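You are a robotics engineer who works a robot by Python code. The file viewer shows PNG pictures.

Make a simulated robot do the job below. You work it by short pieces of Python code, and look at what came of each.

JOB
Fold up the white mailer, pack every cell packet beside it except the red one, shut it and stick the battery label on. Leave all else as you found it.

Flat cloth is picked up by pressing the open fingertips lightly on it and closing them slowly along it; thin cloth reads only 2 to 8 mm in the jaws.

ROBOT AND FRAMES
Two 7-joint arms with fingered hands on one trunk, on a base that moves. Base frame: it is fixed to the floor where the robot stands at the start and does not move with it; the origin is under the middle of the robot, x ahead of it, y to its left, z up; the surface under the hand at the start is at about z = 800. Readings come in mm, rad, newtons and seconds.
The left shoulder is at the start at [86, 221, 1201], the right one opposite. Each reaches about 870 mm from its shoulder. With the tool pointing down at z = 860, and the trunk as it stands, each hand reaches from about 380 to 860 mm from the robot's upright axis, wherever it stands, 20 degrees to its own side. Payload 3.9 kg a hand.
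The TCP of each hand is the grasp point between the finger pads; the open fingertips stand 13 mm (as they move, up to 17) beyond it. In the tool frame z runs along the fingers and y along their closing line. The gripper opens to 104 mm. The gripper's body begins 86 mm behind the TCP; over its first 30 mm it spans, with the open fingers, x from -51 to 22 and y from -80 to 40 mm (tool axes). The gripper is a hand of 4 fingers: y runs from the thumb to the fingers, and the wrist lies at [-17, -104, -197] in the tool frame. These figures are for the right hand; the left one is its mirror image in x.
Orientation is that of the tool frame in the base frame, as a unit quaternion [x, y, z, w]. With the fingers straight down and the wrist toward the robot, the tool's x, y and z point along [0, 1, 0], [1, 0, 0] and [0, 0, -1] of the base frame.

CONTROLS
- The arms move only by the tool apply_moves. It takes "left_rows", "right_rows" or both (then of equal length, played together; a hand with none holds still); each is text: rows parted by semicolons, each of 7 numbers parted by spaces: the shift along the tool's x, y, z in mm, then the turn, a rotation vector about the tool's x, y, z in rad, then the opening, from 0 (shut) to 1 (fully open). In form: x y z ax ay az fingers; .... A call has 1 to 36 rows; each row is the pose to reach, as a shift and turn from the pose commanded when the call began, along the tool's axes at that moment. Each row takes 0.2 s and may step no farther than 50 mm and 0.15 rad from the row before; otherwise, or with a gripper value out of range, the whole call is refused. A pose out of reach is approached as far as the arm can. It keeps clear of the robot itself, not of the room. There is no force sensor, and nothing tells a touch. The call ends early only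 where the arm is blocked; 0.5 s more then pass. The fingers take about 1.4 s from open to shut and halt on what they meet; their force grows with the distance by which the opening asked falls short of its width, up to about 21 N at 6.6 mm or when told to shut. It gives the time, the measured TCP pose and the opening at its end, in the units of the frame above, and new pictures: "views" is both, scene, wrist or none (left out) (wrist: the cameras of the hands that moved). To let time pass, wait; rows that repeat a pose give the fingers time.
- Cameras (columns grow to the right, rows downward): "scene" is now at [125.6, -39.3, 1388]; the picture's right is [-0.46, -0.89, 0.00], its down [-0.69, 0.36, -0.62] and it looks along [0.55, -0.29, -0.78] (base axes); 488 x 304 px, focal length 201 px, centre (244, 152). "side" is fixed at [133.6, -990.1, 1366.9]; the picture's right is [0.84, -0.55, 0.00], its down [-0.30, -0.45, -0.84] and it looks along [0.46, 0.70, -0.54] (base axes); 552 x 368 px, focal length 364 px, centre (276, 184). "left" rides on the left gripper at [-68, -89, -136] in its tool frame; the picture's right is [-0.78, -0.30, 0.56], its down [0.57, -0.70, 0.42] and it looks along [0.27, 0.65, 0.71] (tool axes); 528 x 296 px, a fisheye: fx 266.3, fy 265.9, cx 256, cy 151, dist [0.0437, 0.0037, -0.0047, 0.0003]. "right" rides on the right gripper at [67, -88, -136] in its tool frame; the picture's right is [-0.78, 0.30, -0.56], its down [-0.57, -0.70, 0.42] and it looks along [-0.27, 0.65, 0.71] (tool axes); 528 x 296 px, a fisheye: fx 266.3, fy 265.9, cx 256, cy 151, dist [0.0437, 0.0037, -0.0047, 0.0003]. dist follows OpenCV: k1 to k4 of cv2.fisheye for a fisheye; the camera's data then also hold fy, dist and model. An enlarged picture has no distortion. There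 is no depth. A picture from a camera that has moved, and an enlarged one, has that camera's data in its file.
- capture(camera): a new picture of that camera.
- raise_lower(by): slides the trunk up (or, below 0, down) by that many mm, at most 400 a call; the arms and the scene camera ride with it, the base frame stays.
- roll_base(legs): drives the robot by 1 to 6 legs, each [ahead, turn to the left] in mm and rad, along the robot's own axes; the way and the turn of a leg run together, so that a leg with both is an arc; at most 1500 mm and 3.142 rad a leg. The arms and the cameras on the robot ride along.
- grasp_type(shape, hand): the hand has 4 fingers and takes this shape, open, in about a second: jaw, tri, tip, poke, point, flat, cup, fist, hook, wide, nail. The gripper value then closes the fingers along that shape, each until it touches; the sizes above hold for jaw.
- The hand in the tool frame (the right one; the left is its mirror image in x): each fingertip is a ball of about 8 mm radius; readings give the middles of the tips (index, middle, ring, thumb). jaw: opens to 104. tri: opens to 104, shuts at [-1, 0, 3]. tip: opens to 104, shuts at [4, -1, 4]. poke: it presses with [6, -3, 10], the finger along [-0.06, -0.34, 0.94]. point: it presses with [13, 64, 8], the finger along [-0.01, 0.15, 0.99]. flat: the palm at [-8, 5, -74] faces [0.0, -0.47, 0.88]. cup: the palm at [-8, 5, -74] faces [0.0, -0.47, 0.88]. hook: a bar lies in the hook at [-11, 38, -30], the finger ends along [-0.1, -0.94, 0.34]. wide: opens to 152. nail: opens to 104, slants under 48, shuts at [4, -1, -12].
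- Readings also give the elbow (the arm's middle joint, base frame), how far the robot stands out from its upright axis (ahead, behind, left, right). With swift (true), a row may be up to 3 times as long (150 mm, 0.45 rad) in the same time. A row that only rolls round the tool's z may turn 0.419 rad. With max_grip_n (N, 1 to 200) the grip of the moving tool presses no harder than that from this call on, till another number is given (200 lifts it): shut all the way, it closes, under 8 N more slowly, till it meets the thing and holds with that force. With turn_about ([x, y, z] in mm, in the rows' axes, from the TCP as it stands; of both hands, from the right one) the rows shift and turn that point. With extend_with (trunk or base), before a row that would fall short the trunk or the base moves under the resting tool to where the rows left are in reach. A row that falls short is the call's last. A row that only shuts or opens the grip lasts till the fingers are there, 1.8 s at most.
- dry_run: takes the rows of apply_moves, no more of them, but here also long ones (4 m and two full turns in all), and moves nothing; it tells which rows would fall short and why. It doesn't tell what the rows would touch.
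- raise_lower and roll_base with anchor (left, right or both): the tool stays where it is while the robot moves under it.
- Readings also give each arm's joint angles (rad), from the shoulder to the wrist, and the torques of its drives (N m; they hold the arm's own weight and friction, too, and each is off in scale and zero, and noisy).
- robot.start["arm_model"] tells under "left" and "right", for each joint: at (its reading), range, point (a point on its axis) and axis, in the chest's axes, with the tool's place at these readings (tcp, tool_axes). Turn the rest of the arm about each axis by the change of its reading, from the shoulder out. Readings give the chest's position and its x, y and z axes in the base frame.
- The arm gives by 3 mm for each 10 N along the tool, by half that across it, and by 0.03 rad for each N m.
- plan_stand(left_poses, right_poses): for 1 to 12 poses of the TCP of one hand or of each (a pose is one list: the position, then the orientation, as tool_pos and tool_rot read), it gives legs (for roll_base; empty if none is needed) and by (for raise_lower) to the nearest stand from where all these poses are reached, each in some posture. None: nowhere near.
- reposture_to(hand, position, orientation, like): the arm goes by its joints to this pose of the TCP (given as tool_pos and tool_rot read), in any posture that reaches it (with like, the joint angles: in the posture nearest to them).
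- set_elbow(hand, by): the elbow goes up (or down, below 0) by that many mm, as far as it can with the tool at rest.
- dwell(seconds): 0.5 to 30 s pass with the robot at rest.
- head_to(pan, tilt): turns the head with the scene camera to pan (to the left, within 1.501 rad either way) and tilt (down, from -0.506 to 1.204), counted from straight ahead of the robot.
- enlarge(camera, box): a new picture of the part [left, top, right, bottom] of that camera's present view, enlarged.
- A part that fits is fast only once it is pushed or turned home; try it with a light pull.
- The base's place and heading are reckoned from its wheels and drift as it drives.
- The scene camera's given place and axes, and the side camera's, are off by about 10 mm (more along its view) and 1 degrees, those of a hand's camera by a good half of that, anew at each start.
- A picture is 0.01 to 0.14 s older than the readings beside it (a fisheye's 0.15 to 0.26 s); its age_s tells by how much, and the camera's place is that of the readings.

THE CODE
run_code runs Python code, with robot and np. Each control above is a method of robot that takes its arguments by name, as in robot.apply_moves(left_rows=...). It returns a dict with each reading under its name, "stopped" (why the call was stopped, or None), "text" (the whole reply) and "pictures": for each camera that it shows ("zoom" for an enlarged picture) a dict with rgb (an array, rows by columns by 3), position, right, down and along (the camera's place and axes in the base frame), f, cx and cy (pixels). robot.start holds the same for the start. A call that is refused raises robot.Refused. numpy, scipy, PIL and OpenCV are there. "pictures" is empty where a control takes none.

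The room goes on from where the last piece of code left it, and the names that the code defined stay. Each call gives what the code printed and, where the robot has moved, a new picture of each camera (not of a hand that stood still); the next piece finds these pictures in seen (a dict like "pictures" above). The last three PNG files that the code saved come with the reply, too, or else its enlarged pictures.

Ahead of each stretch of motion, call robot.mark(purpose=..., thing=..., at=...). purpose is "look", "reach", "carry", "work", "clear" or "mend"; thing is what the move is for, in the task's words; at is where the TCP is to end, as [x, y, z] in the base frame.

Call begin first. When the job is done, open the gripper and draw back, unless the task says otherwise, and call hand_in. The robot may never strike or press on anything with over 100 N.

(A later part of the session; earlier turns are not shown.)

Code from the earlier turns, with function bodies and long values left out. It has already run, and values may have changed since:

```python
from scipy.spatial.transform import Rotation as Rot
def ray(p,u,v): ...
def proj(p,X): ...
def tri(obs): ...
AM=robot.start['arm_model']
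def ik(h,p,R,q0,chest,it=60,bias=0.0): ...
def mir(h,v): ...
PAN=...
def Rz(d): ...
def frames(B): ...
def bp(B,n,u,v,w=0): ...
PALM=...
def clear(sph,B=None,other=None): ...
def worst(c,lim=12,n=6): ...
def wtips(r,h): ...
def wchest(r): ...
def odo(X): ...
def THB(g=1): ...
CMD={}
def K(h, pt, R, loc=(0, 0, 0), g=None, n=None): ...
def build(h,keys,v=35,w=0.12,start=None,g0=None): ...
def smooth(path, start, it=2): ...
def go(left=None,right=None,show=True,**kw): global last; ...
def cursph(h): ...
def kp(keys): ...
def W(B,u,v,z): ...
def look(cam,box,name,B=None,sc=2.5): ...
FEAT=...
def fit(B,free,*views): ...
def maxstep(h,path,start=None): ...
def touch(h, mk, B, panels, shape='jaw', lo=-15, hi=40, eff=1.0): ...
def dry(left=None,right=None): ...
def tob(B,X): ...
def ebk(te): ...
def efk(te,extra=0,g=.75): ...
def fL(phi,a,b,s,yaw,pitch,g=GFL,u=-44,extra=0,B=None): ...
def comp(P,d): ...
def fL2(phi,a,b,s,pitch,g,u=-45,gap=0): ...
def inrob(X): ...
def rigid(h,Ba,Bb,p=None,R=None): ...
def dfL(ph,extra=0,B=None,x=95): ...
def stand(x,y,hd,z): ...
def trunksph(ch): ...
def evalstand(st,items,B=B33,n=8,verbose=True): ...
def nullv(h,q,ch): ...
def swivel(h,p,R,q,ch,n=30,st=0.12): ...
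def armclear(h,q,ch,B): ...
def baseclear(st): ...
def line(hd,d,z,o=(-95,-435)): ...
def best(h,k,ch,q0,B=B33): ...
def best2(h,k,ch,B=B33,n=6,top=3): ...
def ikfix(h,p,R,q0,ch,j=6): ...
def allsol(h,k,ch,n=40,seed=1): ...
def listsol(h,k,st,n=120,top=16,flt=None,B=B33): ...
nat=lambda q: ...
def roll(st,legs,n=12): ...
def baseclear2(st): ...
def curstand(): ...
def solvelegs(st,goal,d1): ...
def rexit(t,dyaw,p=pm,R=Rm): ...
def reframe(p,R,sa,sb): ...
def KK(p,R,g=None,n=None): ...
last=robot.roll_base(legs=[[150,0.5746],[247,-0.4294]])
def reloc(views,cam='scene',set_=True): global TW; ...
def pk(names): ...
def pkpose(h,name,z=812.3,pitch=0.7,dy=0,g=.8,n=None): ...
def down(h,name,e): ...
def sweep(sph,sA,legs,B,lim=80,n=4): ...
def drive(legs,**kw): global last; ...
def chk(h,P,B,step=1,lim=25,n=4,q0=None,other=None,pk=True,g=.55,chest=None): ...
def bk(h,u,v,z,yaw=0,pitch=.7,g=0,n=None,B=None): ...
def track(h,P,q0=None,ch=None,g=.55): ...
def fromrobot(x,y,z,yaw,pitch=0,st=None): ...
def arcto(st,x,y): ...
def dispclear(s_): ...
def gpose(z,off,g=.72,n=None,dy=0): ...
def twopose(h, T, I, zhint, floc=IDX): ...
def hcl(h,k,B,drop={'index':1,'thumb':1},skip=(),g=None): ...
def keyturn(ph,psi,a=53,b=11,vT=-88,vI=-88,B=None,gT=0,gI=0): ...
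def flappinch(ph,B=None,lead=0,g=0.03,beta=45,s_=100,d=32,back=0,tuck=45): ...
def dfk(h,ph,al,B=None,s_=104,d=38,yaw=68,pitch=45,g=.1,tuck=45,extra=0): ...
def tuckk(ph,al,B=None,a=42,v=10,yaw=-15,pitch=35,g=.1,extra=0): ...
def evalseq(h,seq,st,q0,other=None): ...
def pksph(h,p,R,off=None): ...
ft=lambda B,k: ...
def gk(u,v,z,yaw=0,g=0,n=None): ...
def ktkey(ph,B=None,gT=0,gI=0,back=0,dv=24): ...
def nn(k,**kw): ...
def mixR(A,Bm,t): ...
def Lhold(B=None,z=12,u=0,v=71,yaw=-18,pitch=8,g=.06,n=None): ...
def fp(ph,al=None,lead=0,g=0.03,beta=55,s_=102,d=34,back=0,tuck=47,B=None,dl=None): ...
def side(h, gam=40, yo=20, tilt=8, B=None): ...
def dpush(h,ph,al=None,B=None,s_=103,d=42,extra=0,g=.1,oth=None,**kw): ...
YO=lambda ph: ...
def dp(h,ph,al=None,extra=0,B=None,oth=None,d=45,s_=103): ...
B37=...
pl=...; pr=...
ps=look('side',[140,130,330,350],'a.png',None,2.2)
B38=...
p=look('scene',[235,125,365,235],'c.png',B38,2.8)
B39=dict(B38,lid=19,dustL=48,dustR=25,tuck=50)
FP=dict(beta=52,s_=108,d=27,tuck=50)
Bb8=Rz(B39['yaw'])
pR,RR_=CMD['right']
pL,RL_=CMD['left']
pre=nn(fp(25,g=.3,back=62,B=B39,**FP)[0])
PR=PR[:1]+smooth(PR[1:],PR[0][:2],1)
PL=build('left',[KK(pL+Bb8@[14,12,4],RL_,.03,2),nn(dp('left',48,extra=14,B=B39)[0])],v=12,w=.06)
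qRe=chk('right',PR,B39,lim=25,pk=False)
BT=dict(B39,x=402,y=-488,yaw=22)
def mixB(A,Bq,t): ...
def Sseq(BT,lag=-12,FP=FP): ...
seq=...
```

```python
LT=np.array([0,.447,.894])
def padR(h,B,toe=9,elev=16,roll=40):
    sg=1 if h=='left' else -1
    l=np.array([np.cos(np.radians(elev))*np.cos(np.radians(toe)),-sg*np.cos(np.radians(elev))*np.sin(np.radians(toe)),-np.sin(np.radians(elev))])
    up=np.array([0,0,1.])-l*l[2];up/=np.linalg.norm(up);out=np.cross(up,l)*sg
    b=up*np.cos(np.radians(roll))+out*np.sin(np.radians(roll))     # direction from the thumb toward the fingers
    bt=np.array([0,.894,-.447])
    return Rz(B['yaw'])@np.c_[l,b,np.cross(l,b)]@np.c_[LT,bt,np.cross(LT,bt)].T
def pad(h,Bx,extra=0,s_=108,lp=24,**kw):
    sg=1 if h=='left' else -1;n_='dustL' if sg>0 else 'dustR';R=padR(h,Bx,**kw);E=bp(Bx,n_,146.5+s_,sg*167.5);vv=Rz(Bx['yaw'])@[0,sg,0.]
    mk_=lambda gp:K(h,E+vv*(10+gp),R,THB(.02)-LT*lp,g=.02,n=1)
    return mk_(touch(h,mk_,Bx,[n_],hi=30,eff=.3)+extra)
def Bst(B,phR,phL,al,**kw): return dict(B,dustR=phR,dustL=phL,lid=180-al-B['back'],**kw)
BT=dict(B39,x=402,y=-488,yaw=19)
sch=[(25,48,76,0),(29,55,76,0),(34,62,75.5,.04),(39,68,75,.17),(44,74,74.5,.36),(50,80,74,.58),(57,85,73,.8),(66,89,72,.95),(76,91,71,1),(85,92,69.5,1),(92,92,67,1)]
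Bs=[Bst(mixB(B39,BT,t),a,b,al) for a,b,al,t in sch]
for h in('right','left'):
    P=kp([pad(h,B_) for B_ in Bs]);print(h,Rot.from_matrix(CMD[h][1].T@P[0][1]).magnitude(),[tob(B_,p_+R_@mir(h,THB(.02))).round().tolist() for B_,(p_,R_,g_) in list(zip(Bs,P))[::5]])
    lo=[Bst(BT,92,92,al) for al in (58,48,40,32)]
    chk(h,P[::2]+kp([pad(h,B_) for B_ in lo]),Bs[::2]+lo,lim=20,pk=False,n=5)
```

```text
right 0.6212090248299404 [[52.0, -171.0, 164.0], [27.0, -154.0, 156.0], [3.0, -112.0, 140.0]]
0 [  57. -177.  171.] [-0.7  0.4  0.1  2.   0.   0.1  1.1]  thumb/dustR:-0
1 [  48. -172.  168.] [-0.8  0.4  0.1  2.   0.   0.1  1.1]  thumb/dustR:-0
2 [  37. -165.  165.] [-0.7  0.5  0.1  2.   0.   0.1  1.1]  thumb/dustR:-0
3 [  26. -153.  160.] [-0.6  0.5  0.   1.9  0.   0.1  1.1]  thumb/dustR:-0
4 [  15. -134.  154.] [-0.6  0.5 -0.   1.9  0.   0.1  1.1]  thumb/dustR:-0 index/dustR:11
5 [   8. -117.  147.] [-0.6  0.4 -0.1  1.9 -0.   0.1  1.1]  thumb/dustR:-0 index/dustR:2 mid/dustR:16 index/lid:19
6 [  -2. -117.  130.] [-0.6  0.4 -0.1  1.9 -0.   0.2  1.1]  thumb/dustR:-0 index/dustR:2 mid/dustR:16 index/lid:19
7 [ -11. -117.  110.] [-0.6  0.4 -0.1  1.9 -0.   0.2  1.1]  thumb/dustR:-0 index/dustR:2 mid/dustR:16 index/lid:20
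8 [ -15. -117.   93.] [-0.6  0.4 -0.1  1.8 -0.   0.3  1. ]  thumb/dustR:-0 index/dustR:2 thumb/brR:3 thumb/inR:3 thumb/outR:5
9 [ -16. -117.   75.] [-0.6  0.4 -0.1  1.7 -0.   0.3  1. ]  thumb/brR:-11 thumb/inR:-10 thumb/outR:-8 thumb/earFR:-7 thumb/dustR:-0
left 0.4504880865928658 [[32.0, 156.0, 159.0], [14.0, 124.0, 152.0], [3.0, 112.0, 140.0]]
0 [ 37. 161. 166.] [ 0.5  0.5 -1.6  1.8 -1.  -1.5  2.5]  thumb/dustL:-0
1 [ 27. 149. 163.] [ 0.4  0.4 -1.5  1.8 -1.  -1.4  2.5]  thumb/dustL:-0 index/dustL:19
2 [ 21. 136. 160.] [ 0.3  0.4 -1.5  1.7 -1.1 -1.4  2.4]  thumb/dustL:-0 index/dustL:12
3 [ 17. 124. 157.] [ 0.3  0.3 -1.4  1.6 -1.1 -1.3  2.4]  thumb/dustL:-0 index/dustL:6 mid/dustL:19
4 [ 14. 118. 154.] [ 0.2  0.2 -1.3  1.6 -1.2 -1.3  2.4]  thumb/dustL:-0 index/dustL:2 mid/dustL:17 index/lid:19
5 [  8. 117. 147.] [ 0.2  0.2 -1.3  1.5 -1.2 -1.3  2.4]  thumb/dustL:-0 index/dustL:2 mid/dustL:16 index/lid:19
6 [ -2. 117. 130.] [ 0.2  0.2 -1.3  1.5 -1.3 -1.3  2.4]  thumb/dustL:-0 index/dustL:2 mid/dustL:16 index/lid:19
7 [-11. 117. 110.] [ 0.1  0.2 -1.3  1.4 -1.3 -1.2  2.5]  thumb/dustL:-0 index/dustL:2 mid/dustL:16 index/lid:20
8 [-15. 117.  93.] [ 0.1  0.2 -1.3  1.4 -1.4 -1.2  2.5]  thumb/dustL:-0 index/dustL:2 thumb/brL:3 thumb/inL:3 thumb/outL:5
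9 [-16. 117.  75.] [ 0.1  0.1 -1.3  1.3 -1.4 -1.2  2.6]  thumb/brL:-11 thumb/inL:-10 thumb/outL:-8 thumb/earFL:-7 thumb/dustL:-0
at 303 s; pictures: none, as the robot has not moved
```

```python
import inspect
print(PAN);print(FEAT);print(LT)
pc=look('scene',[215,95,385,235],'c.png',B38,2.4)
pl=look('left',[150,0,528,296],'l.png',B38,2.0)
pr=look('right',[0,0,378,296],'r.png',B38,2.0)
```

```text
{'base': (None, None, None, array([[ -75.3, -118.3],
       [  75.3, -118.3],
       [  75.3,  118.3],
       [ -75.3,  118.3]])), 'front': ('base', (-75.3, 0), (-1, 0), array([[-145.5, -114.5],
       [ -75.3, -114.5],
       [ -75.3,  114.5],
       [-145.5,  114.5]])), 'back': ('base', (75.3, 0), (1, 0), array([[  75.3, -114.5],
       [ 146.5, -114.5],
       [ 146.5,  114.5],
       [  75.3,  114.5]])), 'lid': ('back', (146.5, 0), (1, 0), array([[ 146.5, -105. ],
       [ 294. , -105. ],
       [ 294. ,  105. ],
       [ 146.5,  105. ]])), 'tuck': ('lid', (294, 0), (1, 0), array([[ 294., -103.],
       [ 341., -103.],
       [ 354.,  -97.],
       [ 359.,  -85.],
       [ 359.,   85.],
       [ 354.,   97.],
       [ 341.,  103.],
       [ 294.,  103.]])), 'earFL': ('front', (0, 114.5), (0, 1), array([[-143. ,  114.5],
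       [ -77.7,  114.5],
       [ -77.7,  186.5],
       [-127. ,  186.5],
       [-140. ,  164. ]])), 'earBL': ('back', (0, 114.5), (0, 1), array([[ 77.7, 114.5],
       [143. , 114.5],
       [140. , 164. ],
       [127. , 186.5],
       [ 77.7, 186.5]])), 'dustL': ('lid', (0, 103.5), (0, 1), array([[148. , 103.5],
       [287. , 103.5],
       [266. , 167.5],
       [213. , 167.5],
       [188. , 154. ],
       [163. , 135. ],
       [152. , 118. ]])), 'outL': ('base', (0, 118.3), (0, 1), array([[-77. , 118.3],
       [ 77. , 118.3],
       [ 77. , 189.5],
       [-77. , 189.5]])), 'brL': ('outL', (0, 189.5), (0, 1), array([[-73. , 189.5],
       [ 73. , 189.5],
       [ 73. , 195.5],
       [-73. , 195.5]])), 'inL': ('brL', (0, 195.5), (0, 1), array([[-73. , 195.5],
       [ 73. , 195.5],
       [ 70. , 265.5],
       [-70. , 265.5]])), 'earFR': ('front', (0, -114.5), (0, -1), array([[-140. , -164. ],
       [-127. , -186.5],
       [ -77.7, -186.5],
       [ -77.7, -114.5],
       [-143. , -114.5]])), 'earBR': ('back', (0, -114.5), (0, -1), array([[  77.7, -186.5],
       [ 127. , -186.5],
       [ 140. , -164. ],
       [ 143. , -114.5],
       [  77.7, -114.5]])), 'dustR': ('lid', (0, -103.5), (0, -1), array([[ 152. , -118. ],
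       [ 163. , -135. ],
       [ 188. , -154. ],
       [ 213. , -167.5],
       [ 266. , -167.5],
       [ 287. , -103.5],
       [ 148. , -103.5]])), 'outR': ('base', (0, -118.3), (0, -1), array([[ -77. , -189.5],
       [  77. , -189.5],
       [  77. , -118.3],
       [ -77. , -118.3]])), 'brR': ('outR', (0, -189.5), (0, -1), array([[ -73. , -195.5],
       [  73. , -195.5],
       [  73. , -189.5],
       [ -73. , -189.5]])), 'inR': ('brR', (0, -195.5), (0, -1), array([[ -70. , -265.5],
       [  70. , -265.5],
       [  73. , -195.5],
       [ -73. , -195.5]]))}
{'slotLF0': ('base', -55.5, 112), 'slotLF1': ('base', -24.5, 112), 'slotLB0': ('base', 24.7, 112), 'slotLB1': ('base', 55.6, 112), 'slotRF0': ('base', -55.5, -112), 'slotRF1': ('base', -24.5, -112), 'slotRB0': ('base', 24.7, -112), 'slotRB1': ('base', 55.6, -112), 'inLF': ('inL', -70, 265.5), 'inLB': ('inL', 70, 265.5), 'inRF': ('inR', -70, -265.5), 'inRB': ('inR', 70, -265.5), 'outLF': ('outL', -77, 190), 'outLB': ('outL', 77, 190), 'outRF': ('outR', -77, -190), 'outRB': ('outR', 77, -190), 'earBL': ('earBL', 128, 186.5), 'earBR': ('earBR', 128, -186.5), 'earFL': ('earFL', -128, 186.5), 'earFR': ('earFR', -128, -186.5), 'earBL2': ('earBL', 140, 164), 'earBR2': ('earBR', 140, -164), 'earFL2': ('earFL', -140, 164), 'earFR2': ('earFR', -140, -164), 'dustL': ('dustL', 266, 169), 'dustR': ('dustR', 266, -169), 'dustL2': ('dustL', 213, 169), 'dustR2': ('dustR', 213, -169), 'lidL': ('lid', 295.5, 107), 'lidR': ('lid', 295.5, -107), 'frontL': ('front', -145.5, 116), 'frontR': ('front', -145.5, -116), 'backL': ('back', 146, 116), 'backR': ('back', 146, -116), 'notchL': ('front', -145.5, 10), 'notchR': ('front', -145.5, -10), 'baseFL': ('base', -76.5, 117), 'baseFR': ('base', -76.5, -117), 'baseBL': ('base', 76.5,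 117), 'baseBR': ('base', 76.5, -117), 'tuckL': ('tuck', 354, 97), 'tuckR': ('tuck', 354, -97), 'inRF0': ('inR', -73, -195.5), 'inRB0': ('inR', 73, -195.5), 'earBRlow': ('earBR', 80, -186.5), 'earFRlow': ('earFR', -80, -186.5), 'earBLlow': ('earBL', 80, 186.5), 'earFLlow': ('earFL', -80, 186.5)}
[0.   0.45 0.89]
at 303 s; pictures: c.png, l.png, r.png
```

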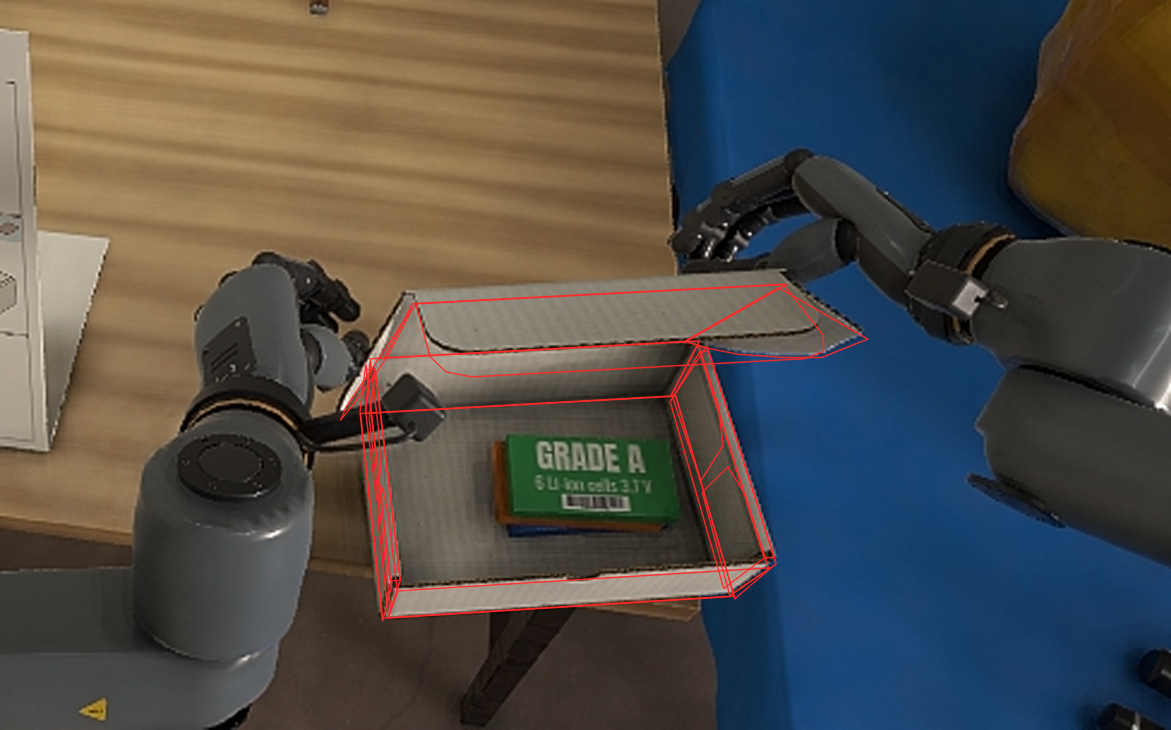

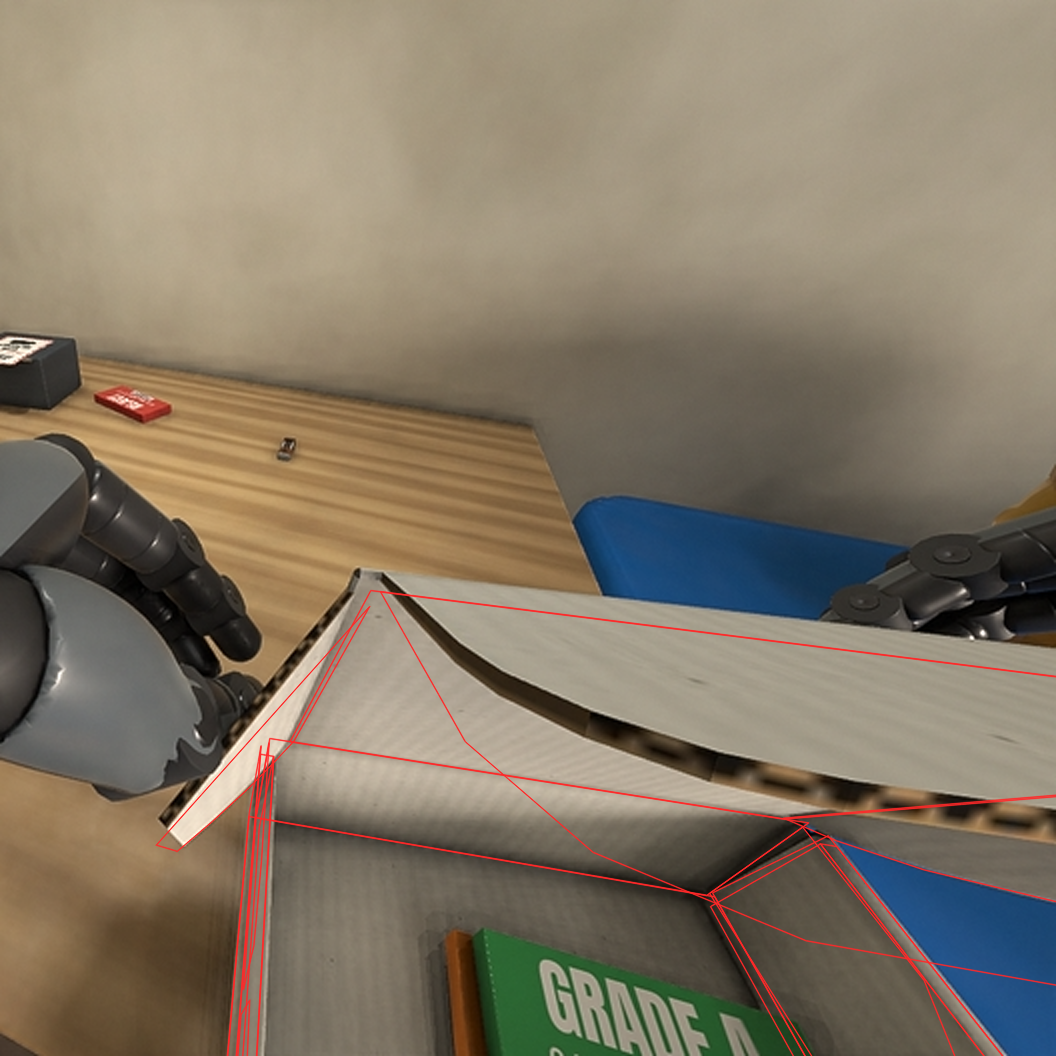

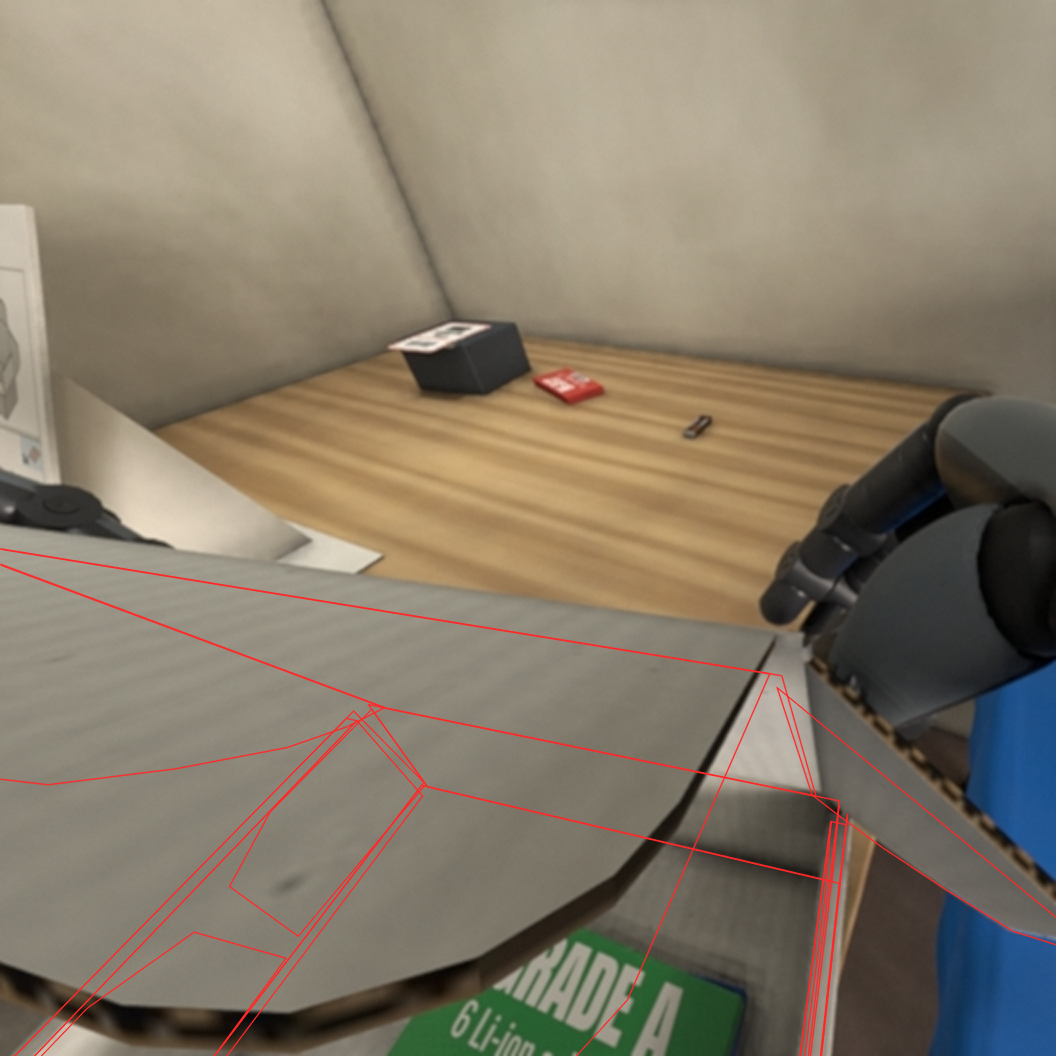

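```python
SB=[Bst(mixB(B39,BT,t),a,b,al) for a,b,al,t in sch]
PL=[pad('left',Bx) for Bx in SB];PR=[pad('right',Bx) for Bx in SB]
def tipw(h,k): return k['p']+k['R']@mir(h,THB(.02))
def inflap(h,Bx,X):
    n_='dustL' if h=='left' else 'dustR';t,R=frames(Bx)[n_];a=R.T@(X-t);return np.array([a[0]-146.5,abs(a[1])-103.5,a[2]])
for Bx,a,b in zip(SB,PL,PR):
    print(Bx['dustL'],Bx['dustR'],'L',tob(Bx,tipw('left',a)).round(),inflap('left',Bx,tipw('left',a)).round(),'R',tob(Bx,tipw('right',b)).round(),inflap('right',Bx,tipw('right',b)).round())
```

```text
48 25 L [ 32. 156. 159.] [ 96.  55. -21.] R [  52. -171.  164.] [ 96.  64. -23.]
55 29 L [ 27. 150. 158.] [ 96.  53. -20.] R [  48. -169.  163.] [ 96.  62. -23.]
62 34 L [ 23. 143. 156.] [ 96.  50. -18.] R [  43. -166.  161.] [ 96.  61. -22.]
68 39 L [ 19. 137. 155.] [ 96.  49. -16.] R [  37. -163.  160.] [ 96.  59. -22.]
74 44 L [ 16. 131. 153.] [ 96.  47. -15.] R [  33. -159.  158.] [ 96.  57. -21.]
80 50 L [ 14. 124. 152.] [ 95.  46. -13.] R [  27. -154.  156.] [ 95.  55. -20.]
85 57 L [ 12. 119. 150.] [ 95.  45. -11.] R [  21. -148.  153.] [ 95.  53. -19.]
89 66 L [ 10. 114. 149.] [ 95.  45. -10.] R [  15. -139.  150.] [ 95.  50. -17.]
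91 76 L [  9. 113. 147.] [ 94.  44. -10.] R [  10. -129.  148.] [ 94.  48. -14.]
92 85 L [  7. 112. 145.] [ 94.  45. -10.] R [   7. -119.  145.] [ 94.  46. -11.]
92 92 L [  3. 112. 140.] [ 93.  45. -10.] R [   3. -112.  140.] [ 93.  45. -10.]
at 303 s; pictures: none, as the robot has not moved
```

```python
def tipk(h,uvz,R,B=None,g=.02,n=None): return K(h,W(B or B39,*uvz),R,THB(.02),g=g,n=n)
RL0=CMD['left'][1];RR0=CMD['right'][1]
cL=tob(B39,CMD['left'][0]+RL0@mir('left',THB(.03)));cR=tob(B39,CMD['right'][0]+RR0@mir('right',THB(.03)));print(cL.round(),cR.round())
aL=pad('left',SB[0],extra=9);aR=pad('right',SB[0],extra=9)
print(tob(B39,tipw('left',aL)).round(),tob(B39,tipw('right',aR)).round())
kL=[tipk('left',cL+[7,6,1],RL0,n=1),tipk('left',cL+[12,16,4],RL0,n=1),tipk('left',[60,165,156],mixR(RL0,aL['R'],.3),n=2),tipk('left',[46,172,159],mixR(RL0,aL['R'],.75),n=2),dict(aL,n=2)]
kR=[tipk('right',cR+[8,-3,2],RR0,n=1),tipk('right',cR+[16,-12,6],RR0,n=1),tipk('right',[98,-150,158],mixR(RR0,aR['R'],.3),n=2),tipk('right',[80,-185,163],mixR(RR0,aR['R'],.72),n=2),dict(aR,n=2)]
AL=build('left',kL);AR=build('right',kR)
print(maxstep('left',AL),maxstep('right',AR))
qL=chk('left',AL,B39,pk=False,g=.02,lim=18);qR=chk('right',AR,B39,pk=False,g=.02,lim=18)
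print('--');print(worst(clear(cursph('left'),B39),20,5));print(worst(clear(cursph('right'),B39),20,5))
dry(left=AL+kp(PL),right=AR+kp(PR))
```

```text
[ 51. 132. 145.] [ 91. -90. 146.]
[ 32. 165. 159.] [  52. -180.  164.]
(11.6, 0.101) (25.3, 0.13)
0 [ 65. 143. 150.] [ 0.6  0.5 -1.5  1.9 -0.4 -1.2  2.4]  thumb/dustL:0
1 [ 70. 153. 153.] [ 0.5  0.5 -1.4  1.9 -0.4 -1.2  2.3]  thumb/dustL:12
2 [ 69. 162. 156.] [ 0.4  0.5 -1.3  1.9 -0.6 -1.2  2.3]  thumb/dustL:16
3 [ 67. 171. 160.] [ 0.3  0.5 -1.3  1.9 -0.7 -1.2  2.2]  
4 [ 59. 174. 163.] [ 0.3  0.5 -1.3  1.9 -0.9 -1.1  2.3]  
5 [ 52. 178. 165.] [ 0.2  0.5 -1.3  1.9 -1.  -1.1  2.3]  
6 [ 44. 174. 165.] [ 0.1  0.5 -1.2  1.8 -1.2 -1.1  2.3]  thumb/dustL:13
7 [ 37. 170. 166.] [ 0.1  0.4 -1.2  1.8 -1.3 -1.1  2.3]  thumb/dustL:9
0 [108. -96. 152.] [-0.4  1.4 -0.3  2.   0.4  0.   1.5]  thumb/dustR:6 thumb/lid:7 palm/dustR:18
1 [ 116. -105.  156.] [-0.4  1.4 -0.3  2.   0.5  0.1  1.5]  thumb/dustR:18
2 [ 111. -129.  159.] [-0.5  1.3 -0.2  1.9  0.4  0.1  1.4]  
3 [ 106. -154.  162.] [-0.6  1.2 -0.1  1.9  0.4  0.1  1.4]  
4 [  96. -172.  166.] [-0.7  1.   0.   2.   0.3  0.1  1.3]  
5 [  86. -190.  169.] [-0.7  0.8  0.1  2.   0.2  0.1  1.2]  
6 [  72. -188.  170.] [-0.7  0.6  0.1  2.   0.2  0.1  1.1]  thumb/dustR:16
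7 [  57. -186.  171.] [-0.7  0.5  0.1  2.   0.1  0.1  1.1]  thumb/dustR:9
--
thumb/dustL:-8 thumb/lid:18 index/dustL:19
thumb/dustR:-3 thumb/lid:-0 palm/dustR:14
dry: every row is in reach
at 303 s; pictures: scene, side
```

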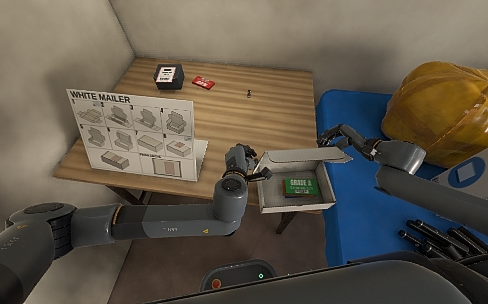

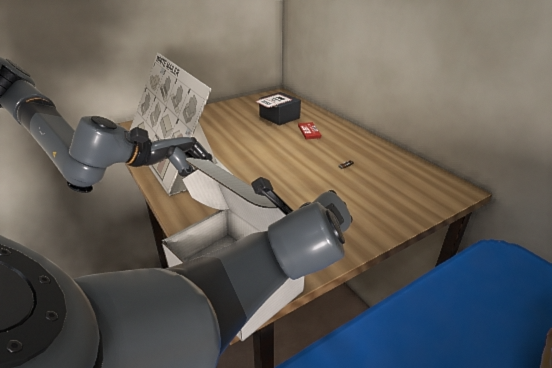

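```python
print(np.round(PALM))
def lowk(h,Bx,R,s_=93,d_=45,w_=-10):
    sg=1 if h=='left' else -1;n_='dustL' if sg>0 else 'dustR'
    return K(h,bp(Bx,n_,146.5+s_,sg*(103.5+d_),w_),R,THB(.02),g=.02,n=1)
LB=[Bst(BT,92,92,al) for al in (63,58,53,48,43,38,34,32)]
for h,PP,q in (('left',PL,qL),('right',PR,qR)):
    print(h);Pp=kp(PP)+kp([lowk(h,Bx,PP[-1]['R']) for Bx in LB]);chk(h,Pp,SB+LB,pk=False,g=.02,lim=30,q0=q,n=6,step=2)
```

```text
[[   5.   22.  -86.   17.]
 [   3.    9.  -93.   17.]
 [   1.   -5. -100.   17.]
 [  -1.  -18. -106.   17.]
 [  -3.  -32. -113.   17.]
 [  -5.  -45. -120.   17.]
 [ -14.   22.  -86.   17.]
 [ -15.    9.  -93.   17.]
 [ -15.   -5. -100.   17.]
 [ -16.  -18. -106.   17.]
 [ -16.  -32. -113.   17.]
 [ -17.  -45. -120.   17.]
 [ -33.   22.  -84.   16.]
 [ -32.    9.  -91.   16.]
 [ -32.   -5.  -98.   16.]
 [ -31.  -18. -106.   16.]
 [ -31.  -32. -113.   16.]
 [ -30.  -45. -120.   16.]
 [ -17.  -55. -132.   38.]
 [ -17.  -65. -145.   38.]
 [  67.  -90. -140.   21.]
 [  48.  -85. -145.   21.]
 [  30.  -80. -150.   21.]]
left
0 [ 37. 161. 166.] [ 0.1  0.4 -1.2  1.8 -1.3 -1.1  2.3]  thumb/dustL:-0 index/dustL:25
2 [ 27. 149. 163.] [ 0.   0.3 -1.2  1.7 -1.3 -1.1  2.3]  thumb/dustL:-0 index/dustL:19 mid/dustL:29
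4 [ 21. 136. 160.] [ 0.   0.3 -1.2  1.7 -1.4 -1.1  2.3]  thumb/dustL:-0 index/dustL:12 mid/dustL:25 index/lid:27
6 [ 17. 124. 157.] [ 0.   0.2 -1.1  1.6 -1.4 -1.1  2.3]  thumb/dustL:-0 index/dustL:6 mid/dustL:19 index/lid:21
8 [ 14. 118. 154.] [ 0.   0.1 -1.1  1.5 -1.4 -1.1  2.3]  thumb/dustL:-0 index/dustL:2 mid/dustL:17 index/lid:19 mid/lid:30
10 [  8. 117. 147.] [ 0.   0.1 -1.1  1.5 -1.4 -1.1  2.3]  thumb/dustL:-0 index/dustL:2 mid/dustL:16 index/lid:19
12 [ -1. 117. 134.] [ 0.   0.1 -1.1  1.5 -1.4 -1.1  2.4]  thumb/dustL:-0 index/dustL:2 mid/dustL:17 index/lid:17
14 [ -9. 117. 118.] [ 0.   0.1 -1.2  1.5 -1.5 -1.1  2.4]  thumb/dustL:-0 index/dustL:2 index/lid:16 mid/dustL:17 thumb/brL:28 thumb/inL:28
16 [-15. 117. 100.] [ 0.   0.1 -1.2  1.4 -1.5 -1.1  2.5]  thumb/dustL:-0 index/dustL:2 thumb/brL:11 thumb/inL:11 thumb/outL:12 index/lid:14
18 [-16. 117.  90.] [ 0.   0.1 -1.2  1.4 -1.5 -1.1  2.5]  thumb/dustL:-0 thumb/brL:0 thumb/inL:0 thumb/outL:2 index/dustL:2 thumb/earFL:6
right
0 [  57. -177.  171.] [-0.7  0.5  0.1  2.   0.1  0.1  1.1]  thumb/dustR:-0 index/dustR:30
2 [  48. -172.  168.] [-0.8  0.4  0.1  2.   0.1  0.1  1.1]  thumb/dustR:-0 index/dustR:28
4 [  37. -165.  165.] [-0.7  0.5  0.1  2.   0.   0.1  1.1]  thumb/dustR:-0 index/dustR:26
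6 [  26. -153.  160.] [-0.6  0.5  0.   1.9  0.   0.1  1.1]  thumb/dustR:-0 index/dustR:21
8 [  15. -134.  154.] [-0.6  0.5 -0.   1.9  0.   0.1  1.1]  thumb/dustR:-0 index/dustR:11 mid/dustR:24 index/lid:26
10 [   8. -117.  147.] [-0.6  0.5 -0.1  2.  -0.   0.1  1.1]  thumb/dustR:-0 index/dustR:2 mid/dustR:16 index/lid:19
12 [  -1. -117.  134.] [-0.6  0.4 -0.1  1.9 -0.   0.1  1.1]  thumb/dustR:-0 index/dustR:2 mid/dustR:17 index/lid:17
14 [  -9. -117.  118.] [-0.6  0.4 -0.1  1.9 -0.   0.2  1.1]  thumb/dustR:-0 index/dustR:2 index/lid:16 mid/dustR:17 thumb/brR:28 thumb/inR:28
16 [ -15. -117.  100.] [-0.6  0.4 -0.1  1.8 -0.   0.2  1. ]  thumb/dustR:-0 index/dustR:2 thumb/brR:11 thumb/inR:11 thumb/outR:12 index/lid:14
18 [ -16. -117.   90.] [-0.6  0.4 -0.1  1.8 -0.   0.3  1. ]  thumb/dustR:-0 thumb/brR:0 thumb/inR:0 thumb/outR:2 index/dustR:2 thumb/earFR:6
at 303 s; pictures: none, as the robot has not moved
```

```python
robot.mark(purpose='mend',thing='dust flaps of the white mailer',at=odo(aR['p']).tolist())
go(left=comp(AL,[-.5,.3,-.4]),right=comp(AR,[.3,.2,.5]))
pc=look('scene',[215,95,385,235],'c.png',B39,2.4)
pl=look('left',[150,0,528,296],'l.png',B39,2.0)
pr=look('right',[0,0,378,296],'r.png',B39,2.0)
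```

```text
Traceback (most recent call last):
  File "code245", line 1, in <module>
    robot.mark(purpose='mend',thing='dust flaps of the white mailer',at=odo(aR['p']).tolist())
                                                                        ^^^^^^^^^^^^^^^^^^^
AttributeError: 'list' object has no attribute 'tolist'
at 303 s; pictures: none, as the robot has not moved
```

```python
robot.mark(purpose='mend',thing='dust flaps of the white mailer',at=odo(aR['p']))
go(left=comp(AL,[-.5,.3,-.4]),right=comp(AR,[.3,.2,.5]))
pc=look('scene',[215,95,385,235],'c.png',B39,2.4)
pl=look('left',[150,0,528,296],'l.png',B39,2.0)
pr=look('right',[0,0,378,296],'r.png',B39,2.0)
```

```text
left tcp [ 337.5 -349.5  966.1] err [ 0.1 -0.   0.9] rot err [-0.1  0.2 -0.2] w 1.8 q [ 0.62  0.53 -1.7   1.83 -0.89 -1.52  2.58] el [71.9, -16.8, 1090.8] 
   tips [[347.7, -351.7, 974.0], [345.0, -337.3, 962.0], [337.3, -321.5, 952.3], [334.1, -355.9, 959.1]] loc [[-8.6, 9.0, 3.9], [10.3, 9.6, 4.9], [29.8, 9.1, 0.3], [0.1, -9.6, 3.1]] tau [9.08, -2.22, 5.22, 7.18, -1.06, -0.29, 0.2]
right tcp [ 423.  -694.5  969. ] err [-0.8  1.1 -2.1] rot err [ 0.1 -0.1 -0.1] w 0.5 q [-0.74  0.48  0.12  2.02  0.14  0.13  1.05] el [-120.7, -751.4, 1106.1] 
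   tips [[431.7, -689.2, 976.5], [433.6, -704.1, 964.7], [433.0, -721.1, 955.2], [417.2, -689.5, 961.2]] loc [[8.0, 9.0, 3.9], [-11.1, 9.1, 4.0], [-30.2, 9.2, 0.1], [-0.4, -10.4, 3.5]] tau [-1.55, 5.32, 5.01, 8.1, -0.69, 1.15, 0.03]
chest z 1304.5 clock 305.4 stopped None
at 305 s; pictures: scene, right, left, side, c.png, l.png, r.png
```

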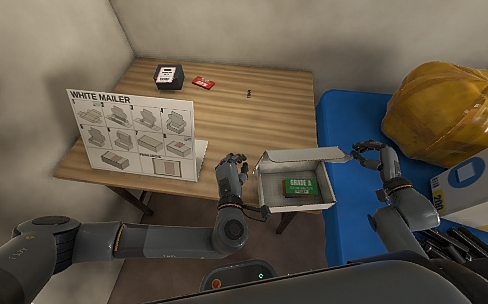

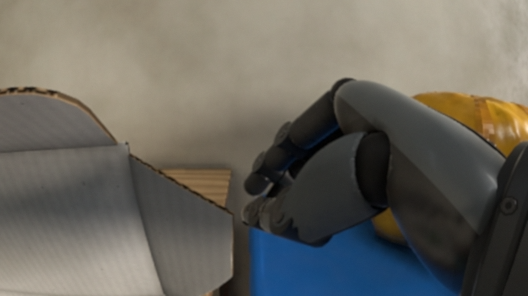

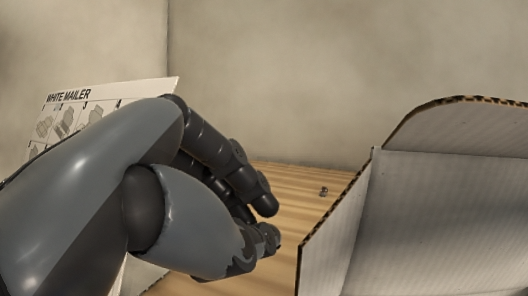

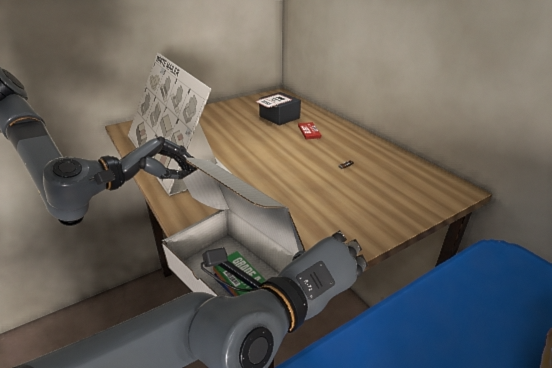

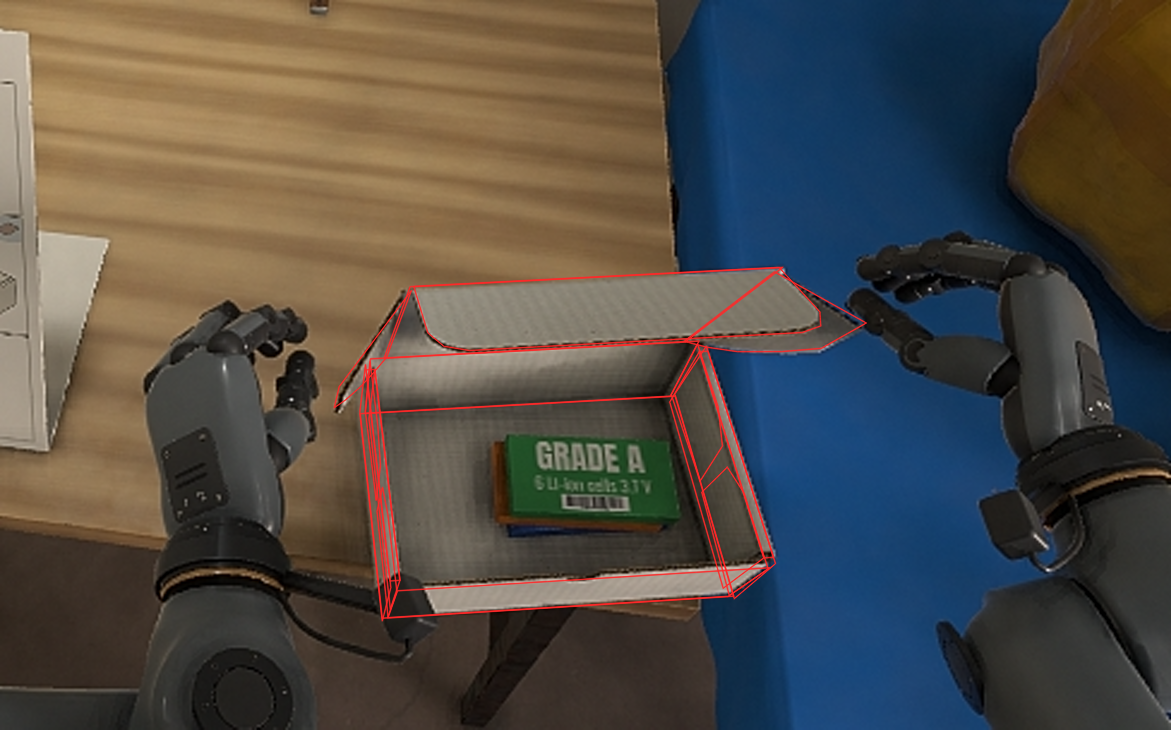

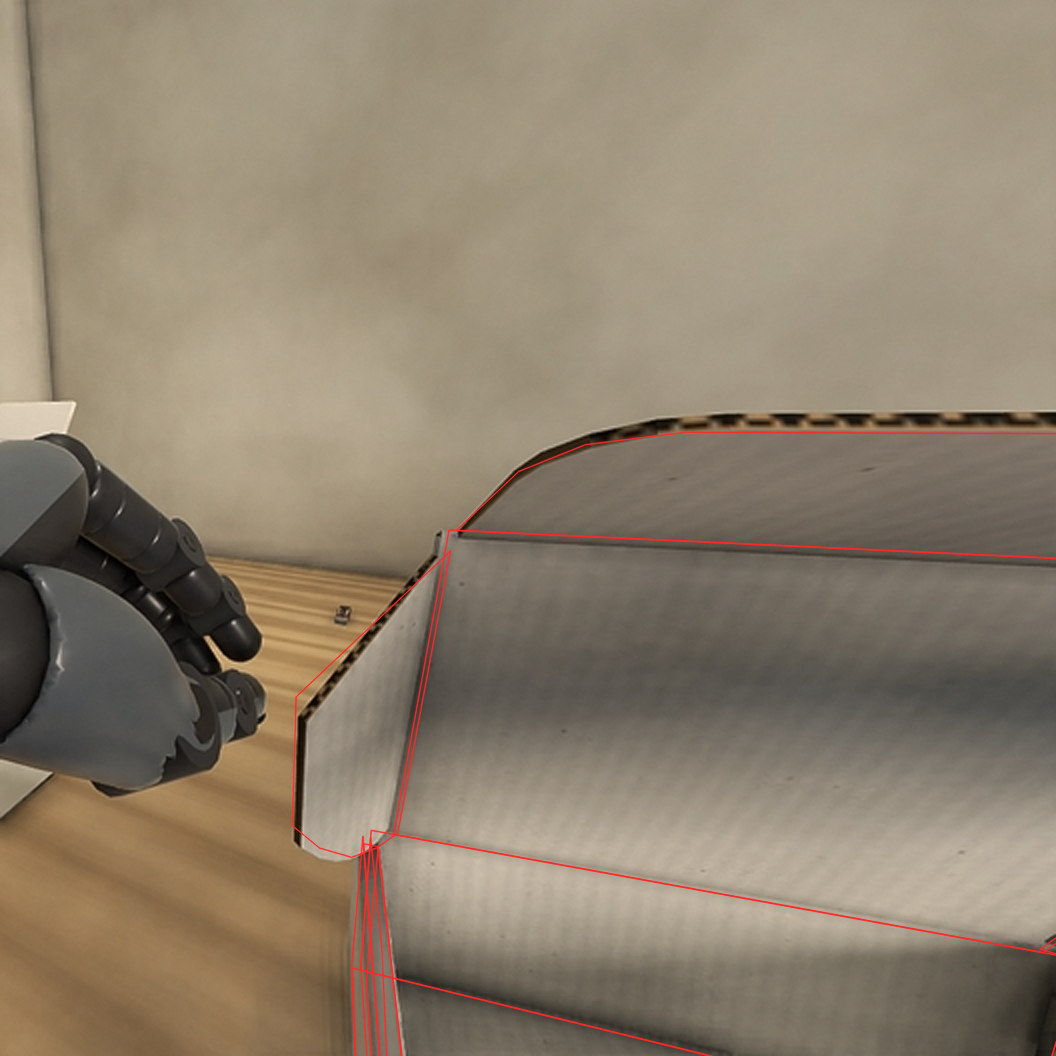

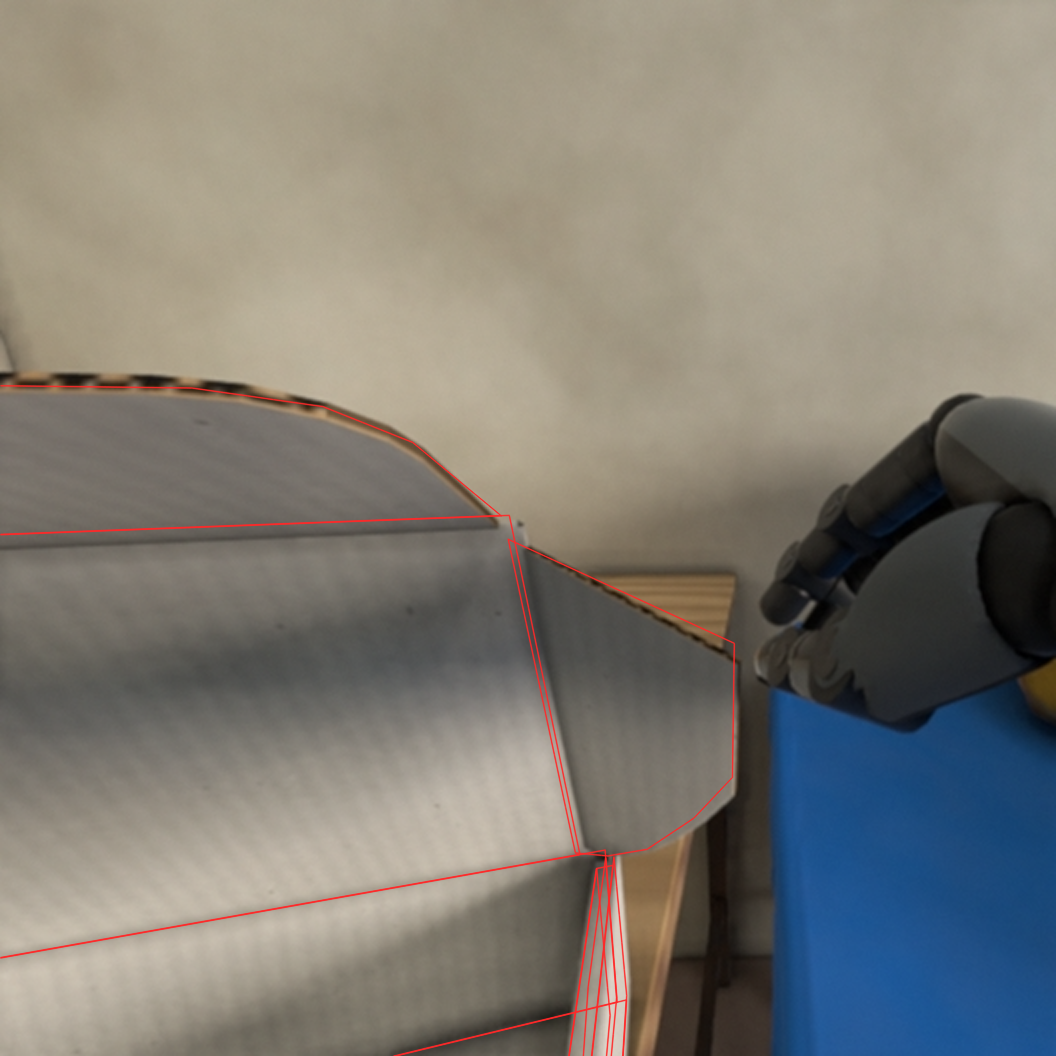

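```python
print(AM['left']['lo'].round(2),AM['left']['hi'].round(2))
def onpanel(p,uv,B,n):
    o=np.array(p['position']);d=ray(p,np.array(uv)/p['sc']) 
    return d
```

```text
[-1.15 -0.4  -2.57  0.03 -2.86 -2.01 -3.  ] [2.97 2.57 2.57 2.51 2.86 2.01 3.  ]
at 305 s; pictures: none, as the robot has not moved
```

```python
def onpanel(p,uv,B,n,w=0):
    o,d=ray(p,uv[0]/p['sc'],uv[1]/p['sc']);t,R=frames(B)[n];a=R.T@(o-t);b=R.T@d;return a+b*(w-a[2])/b[2]
for uv in [(303,718),(298,843)]: print('L',onpanel(pl,uv,B39,'dustL').round(1))
for uv in [(738,660),(736,792),(522,545)]: print('R',onpanel(pr,uv,B39,'dustR').round(1))
X,e=tri([(pl,303/2,718/2),(pc,336/2.4,392/2.4)]);print(tob(B39,X).round(1),e,inflap('left',B39,X).round(1))
X,e=tri([(pr,738/2,660/2),(pc,865/2.4,323/2.4)]);print(tob(B39,X).round(1),e,inflap('right',B39,X).round(1))
X,e=tri([(pr,736/2,792/2),(pc,822/2.4,351/2.4)]);print(tob(B39,X).round(1),e,inflap('right',B39,X).round(1))
for h,p in (('left',pl),('right',pr)): print(h,(proj(p,wtips(last,h))*2).round())
```

```text
L [256.7 164.7   0. ]
L [201.5 164.7   0. ]
R [ 260.5 -168.6   -0. ]
R [ 206.5 -168.8    0. ]
R [ 285.9 -107.5    0. ]
[  6.9 146.1 170.4] [1.8, 1.8] [113.1  64.7   0.9]
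[  29.1 -163.4  176.2] [1.0, 1.0] [113.4  65.2  -2. ]
[  38.9 -163.   126.1] [1.0, 1.0] [62.4 65.9  0.6]
left [[246. 638.]
 [205. 664.]
 [157. 689.]
 [242. 698.]]
right [[773. 605.]
 [814. 633.]
 [860. 657.]
 [775. 664.]]
at 305 s; pictures: none, as the robot has not moved
```

```python
for n_,sg in (('dustL',1),('dustR',-1)):
    P_=np.array([[148,103.5],[287,103.5],[260,168.5],[207.5,168.5],[185,155],[163,135],[152,118]])*[1,sg]
    PAN[n_]=PAN[n_][:3]+(P_ if sg>0 else P_[::-1],)
FEAT.update(dustL=('dustL',260,168.5),dustR=('dustR',260,-168.5),dustL2=('dustL',207.5,168.5),dustR2=('dustR',207.5,-168.5))
PL=[pad('left',Bx,s_=103,lp=26) for Bx in SB];PR=[pad('right',Bx,s_=103,lp=26) for Bx in SB]
print(inflap('left',SB[-1],tipw('left',PL[-1])))
cL_=np.array([-.1,0,-.8]);cR_=np.array([.7,-.8,1.8])
def both(kl,kr,n=2): return comp(build('left',[dict(k,n=n) for k in kl],start=(CMD['left'][0]-cL_,CMD['left'][1])),cL_),comp(build('right',[dict(k,n=n) for k in kr],start=(CMD['right'][0]-cR_,CMD['right'][1])),cR_)
a,b=both(PL,PR,1);ok=dry(left=a,right=b)
if ok:
    a,b=both(PL[:4],PR[:4],2);print(maxstep('left',a),maxstep('right',b))
    robot.mark(purpose='mend',thing='white mailer, held by its dust flaps',at=odo(PR[-1]['p']))
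    go(left=a,right=b)
    pc=look('scene',[215,95,385,235],'c.png',SB[3],2.4)
    pl=look('left',[150,0,528,296],'l.png',SB[3],2.0)
    pr=look('right',[0,0,378,296],'r.png',SB[3],2.0)
```

```text
[86.77 43.74 -9.81]
dry: every row is in reach
(5.5, 0.009) (5.3, 0.009)
left tcp [ 342.  -372.3  954.5] err [ 0.6  0.3 -0.6] rot err [0.1 0.1 0. ] w 2.6 q [ 0.6   0.42 -1.69  1.74 -0.89 -1.54  2.57] el [75.1, -46.3, 1077.8] 
   tips [[352.2, -374.3, 962.4], [349.2, -359.9, 950.5], [341.0, -344.3, 940.8], [338.7, -378.8, 947.5]] loc [[-8.6, 9.0, 3.9], [10.3, 9.6, 4.9], [29.8, 9.1, 0.3], [0.1, -9.6, 3.1]] tau [8.38, -4.28, 5.06, 7.25, -1.13, -0.19, 0.24]
right tcp [ 424.2 -674.3  962.9] err [-1.3  0.   0.2] rot err [-0.1 -0.2  0.1] w 1.4 q [-0.73  0.46  0.08  2.02  0.12  0.14  1.03] el [-119.2, -747.6, 1103.4] 
   tips [[432.8, -668.8, 970.4], [435.1, -683.6, 958.7], [434.9, -700.7, 949.2], [418.3, -669.5, 955.0]] loc [[8.0, 9.0, 3.9], [-11.1, 9.1, 4.0], [-30.2, 9.2, 0.1], [-0.4, -10.4, 3.5]] tau [-0.9, 5.58, 4.23, 9.16, -0.67, 1.25, 0.11]
chest z 1304.4 clock 307.4 stopped None
at 307 s; pictures: scene, right, left, side, c.png, l.png, r.png
```

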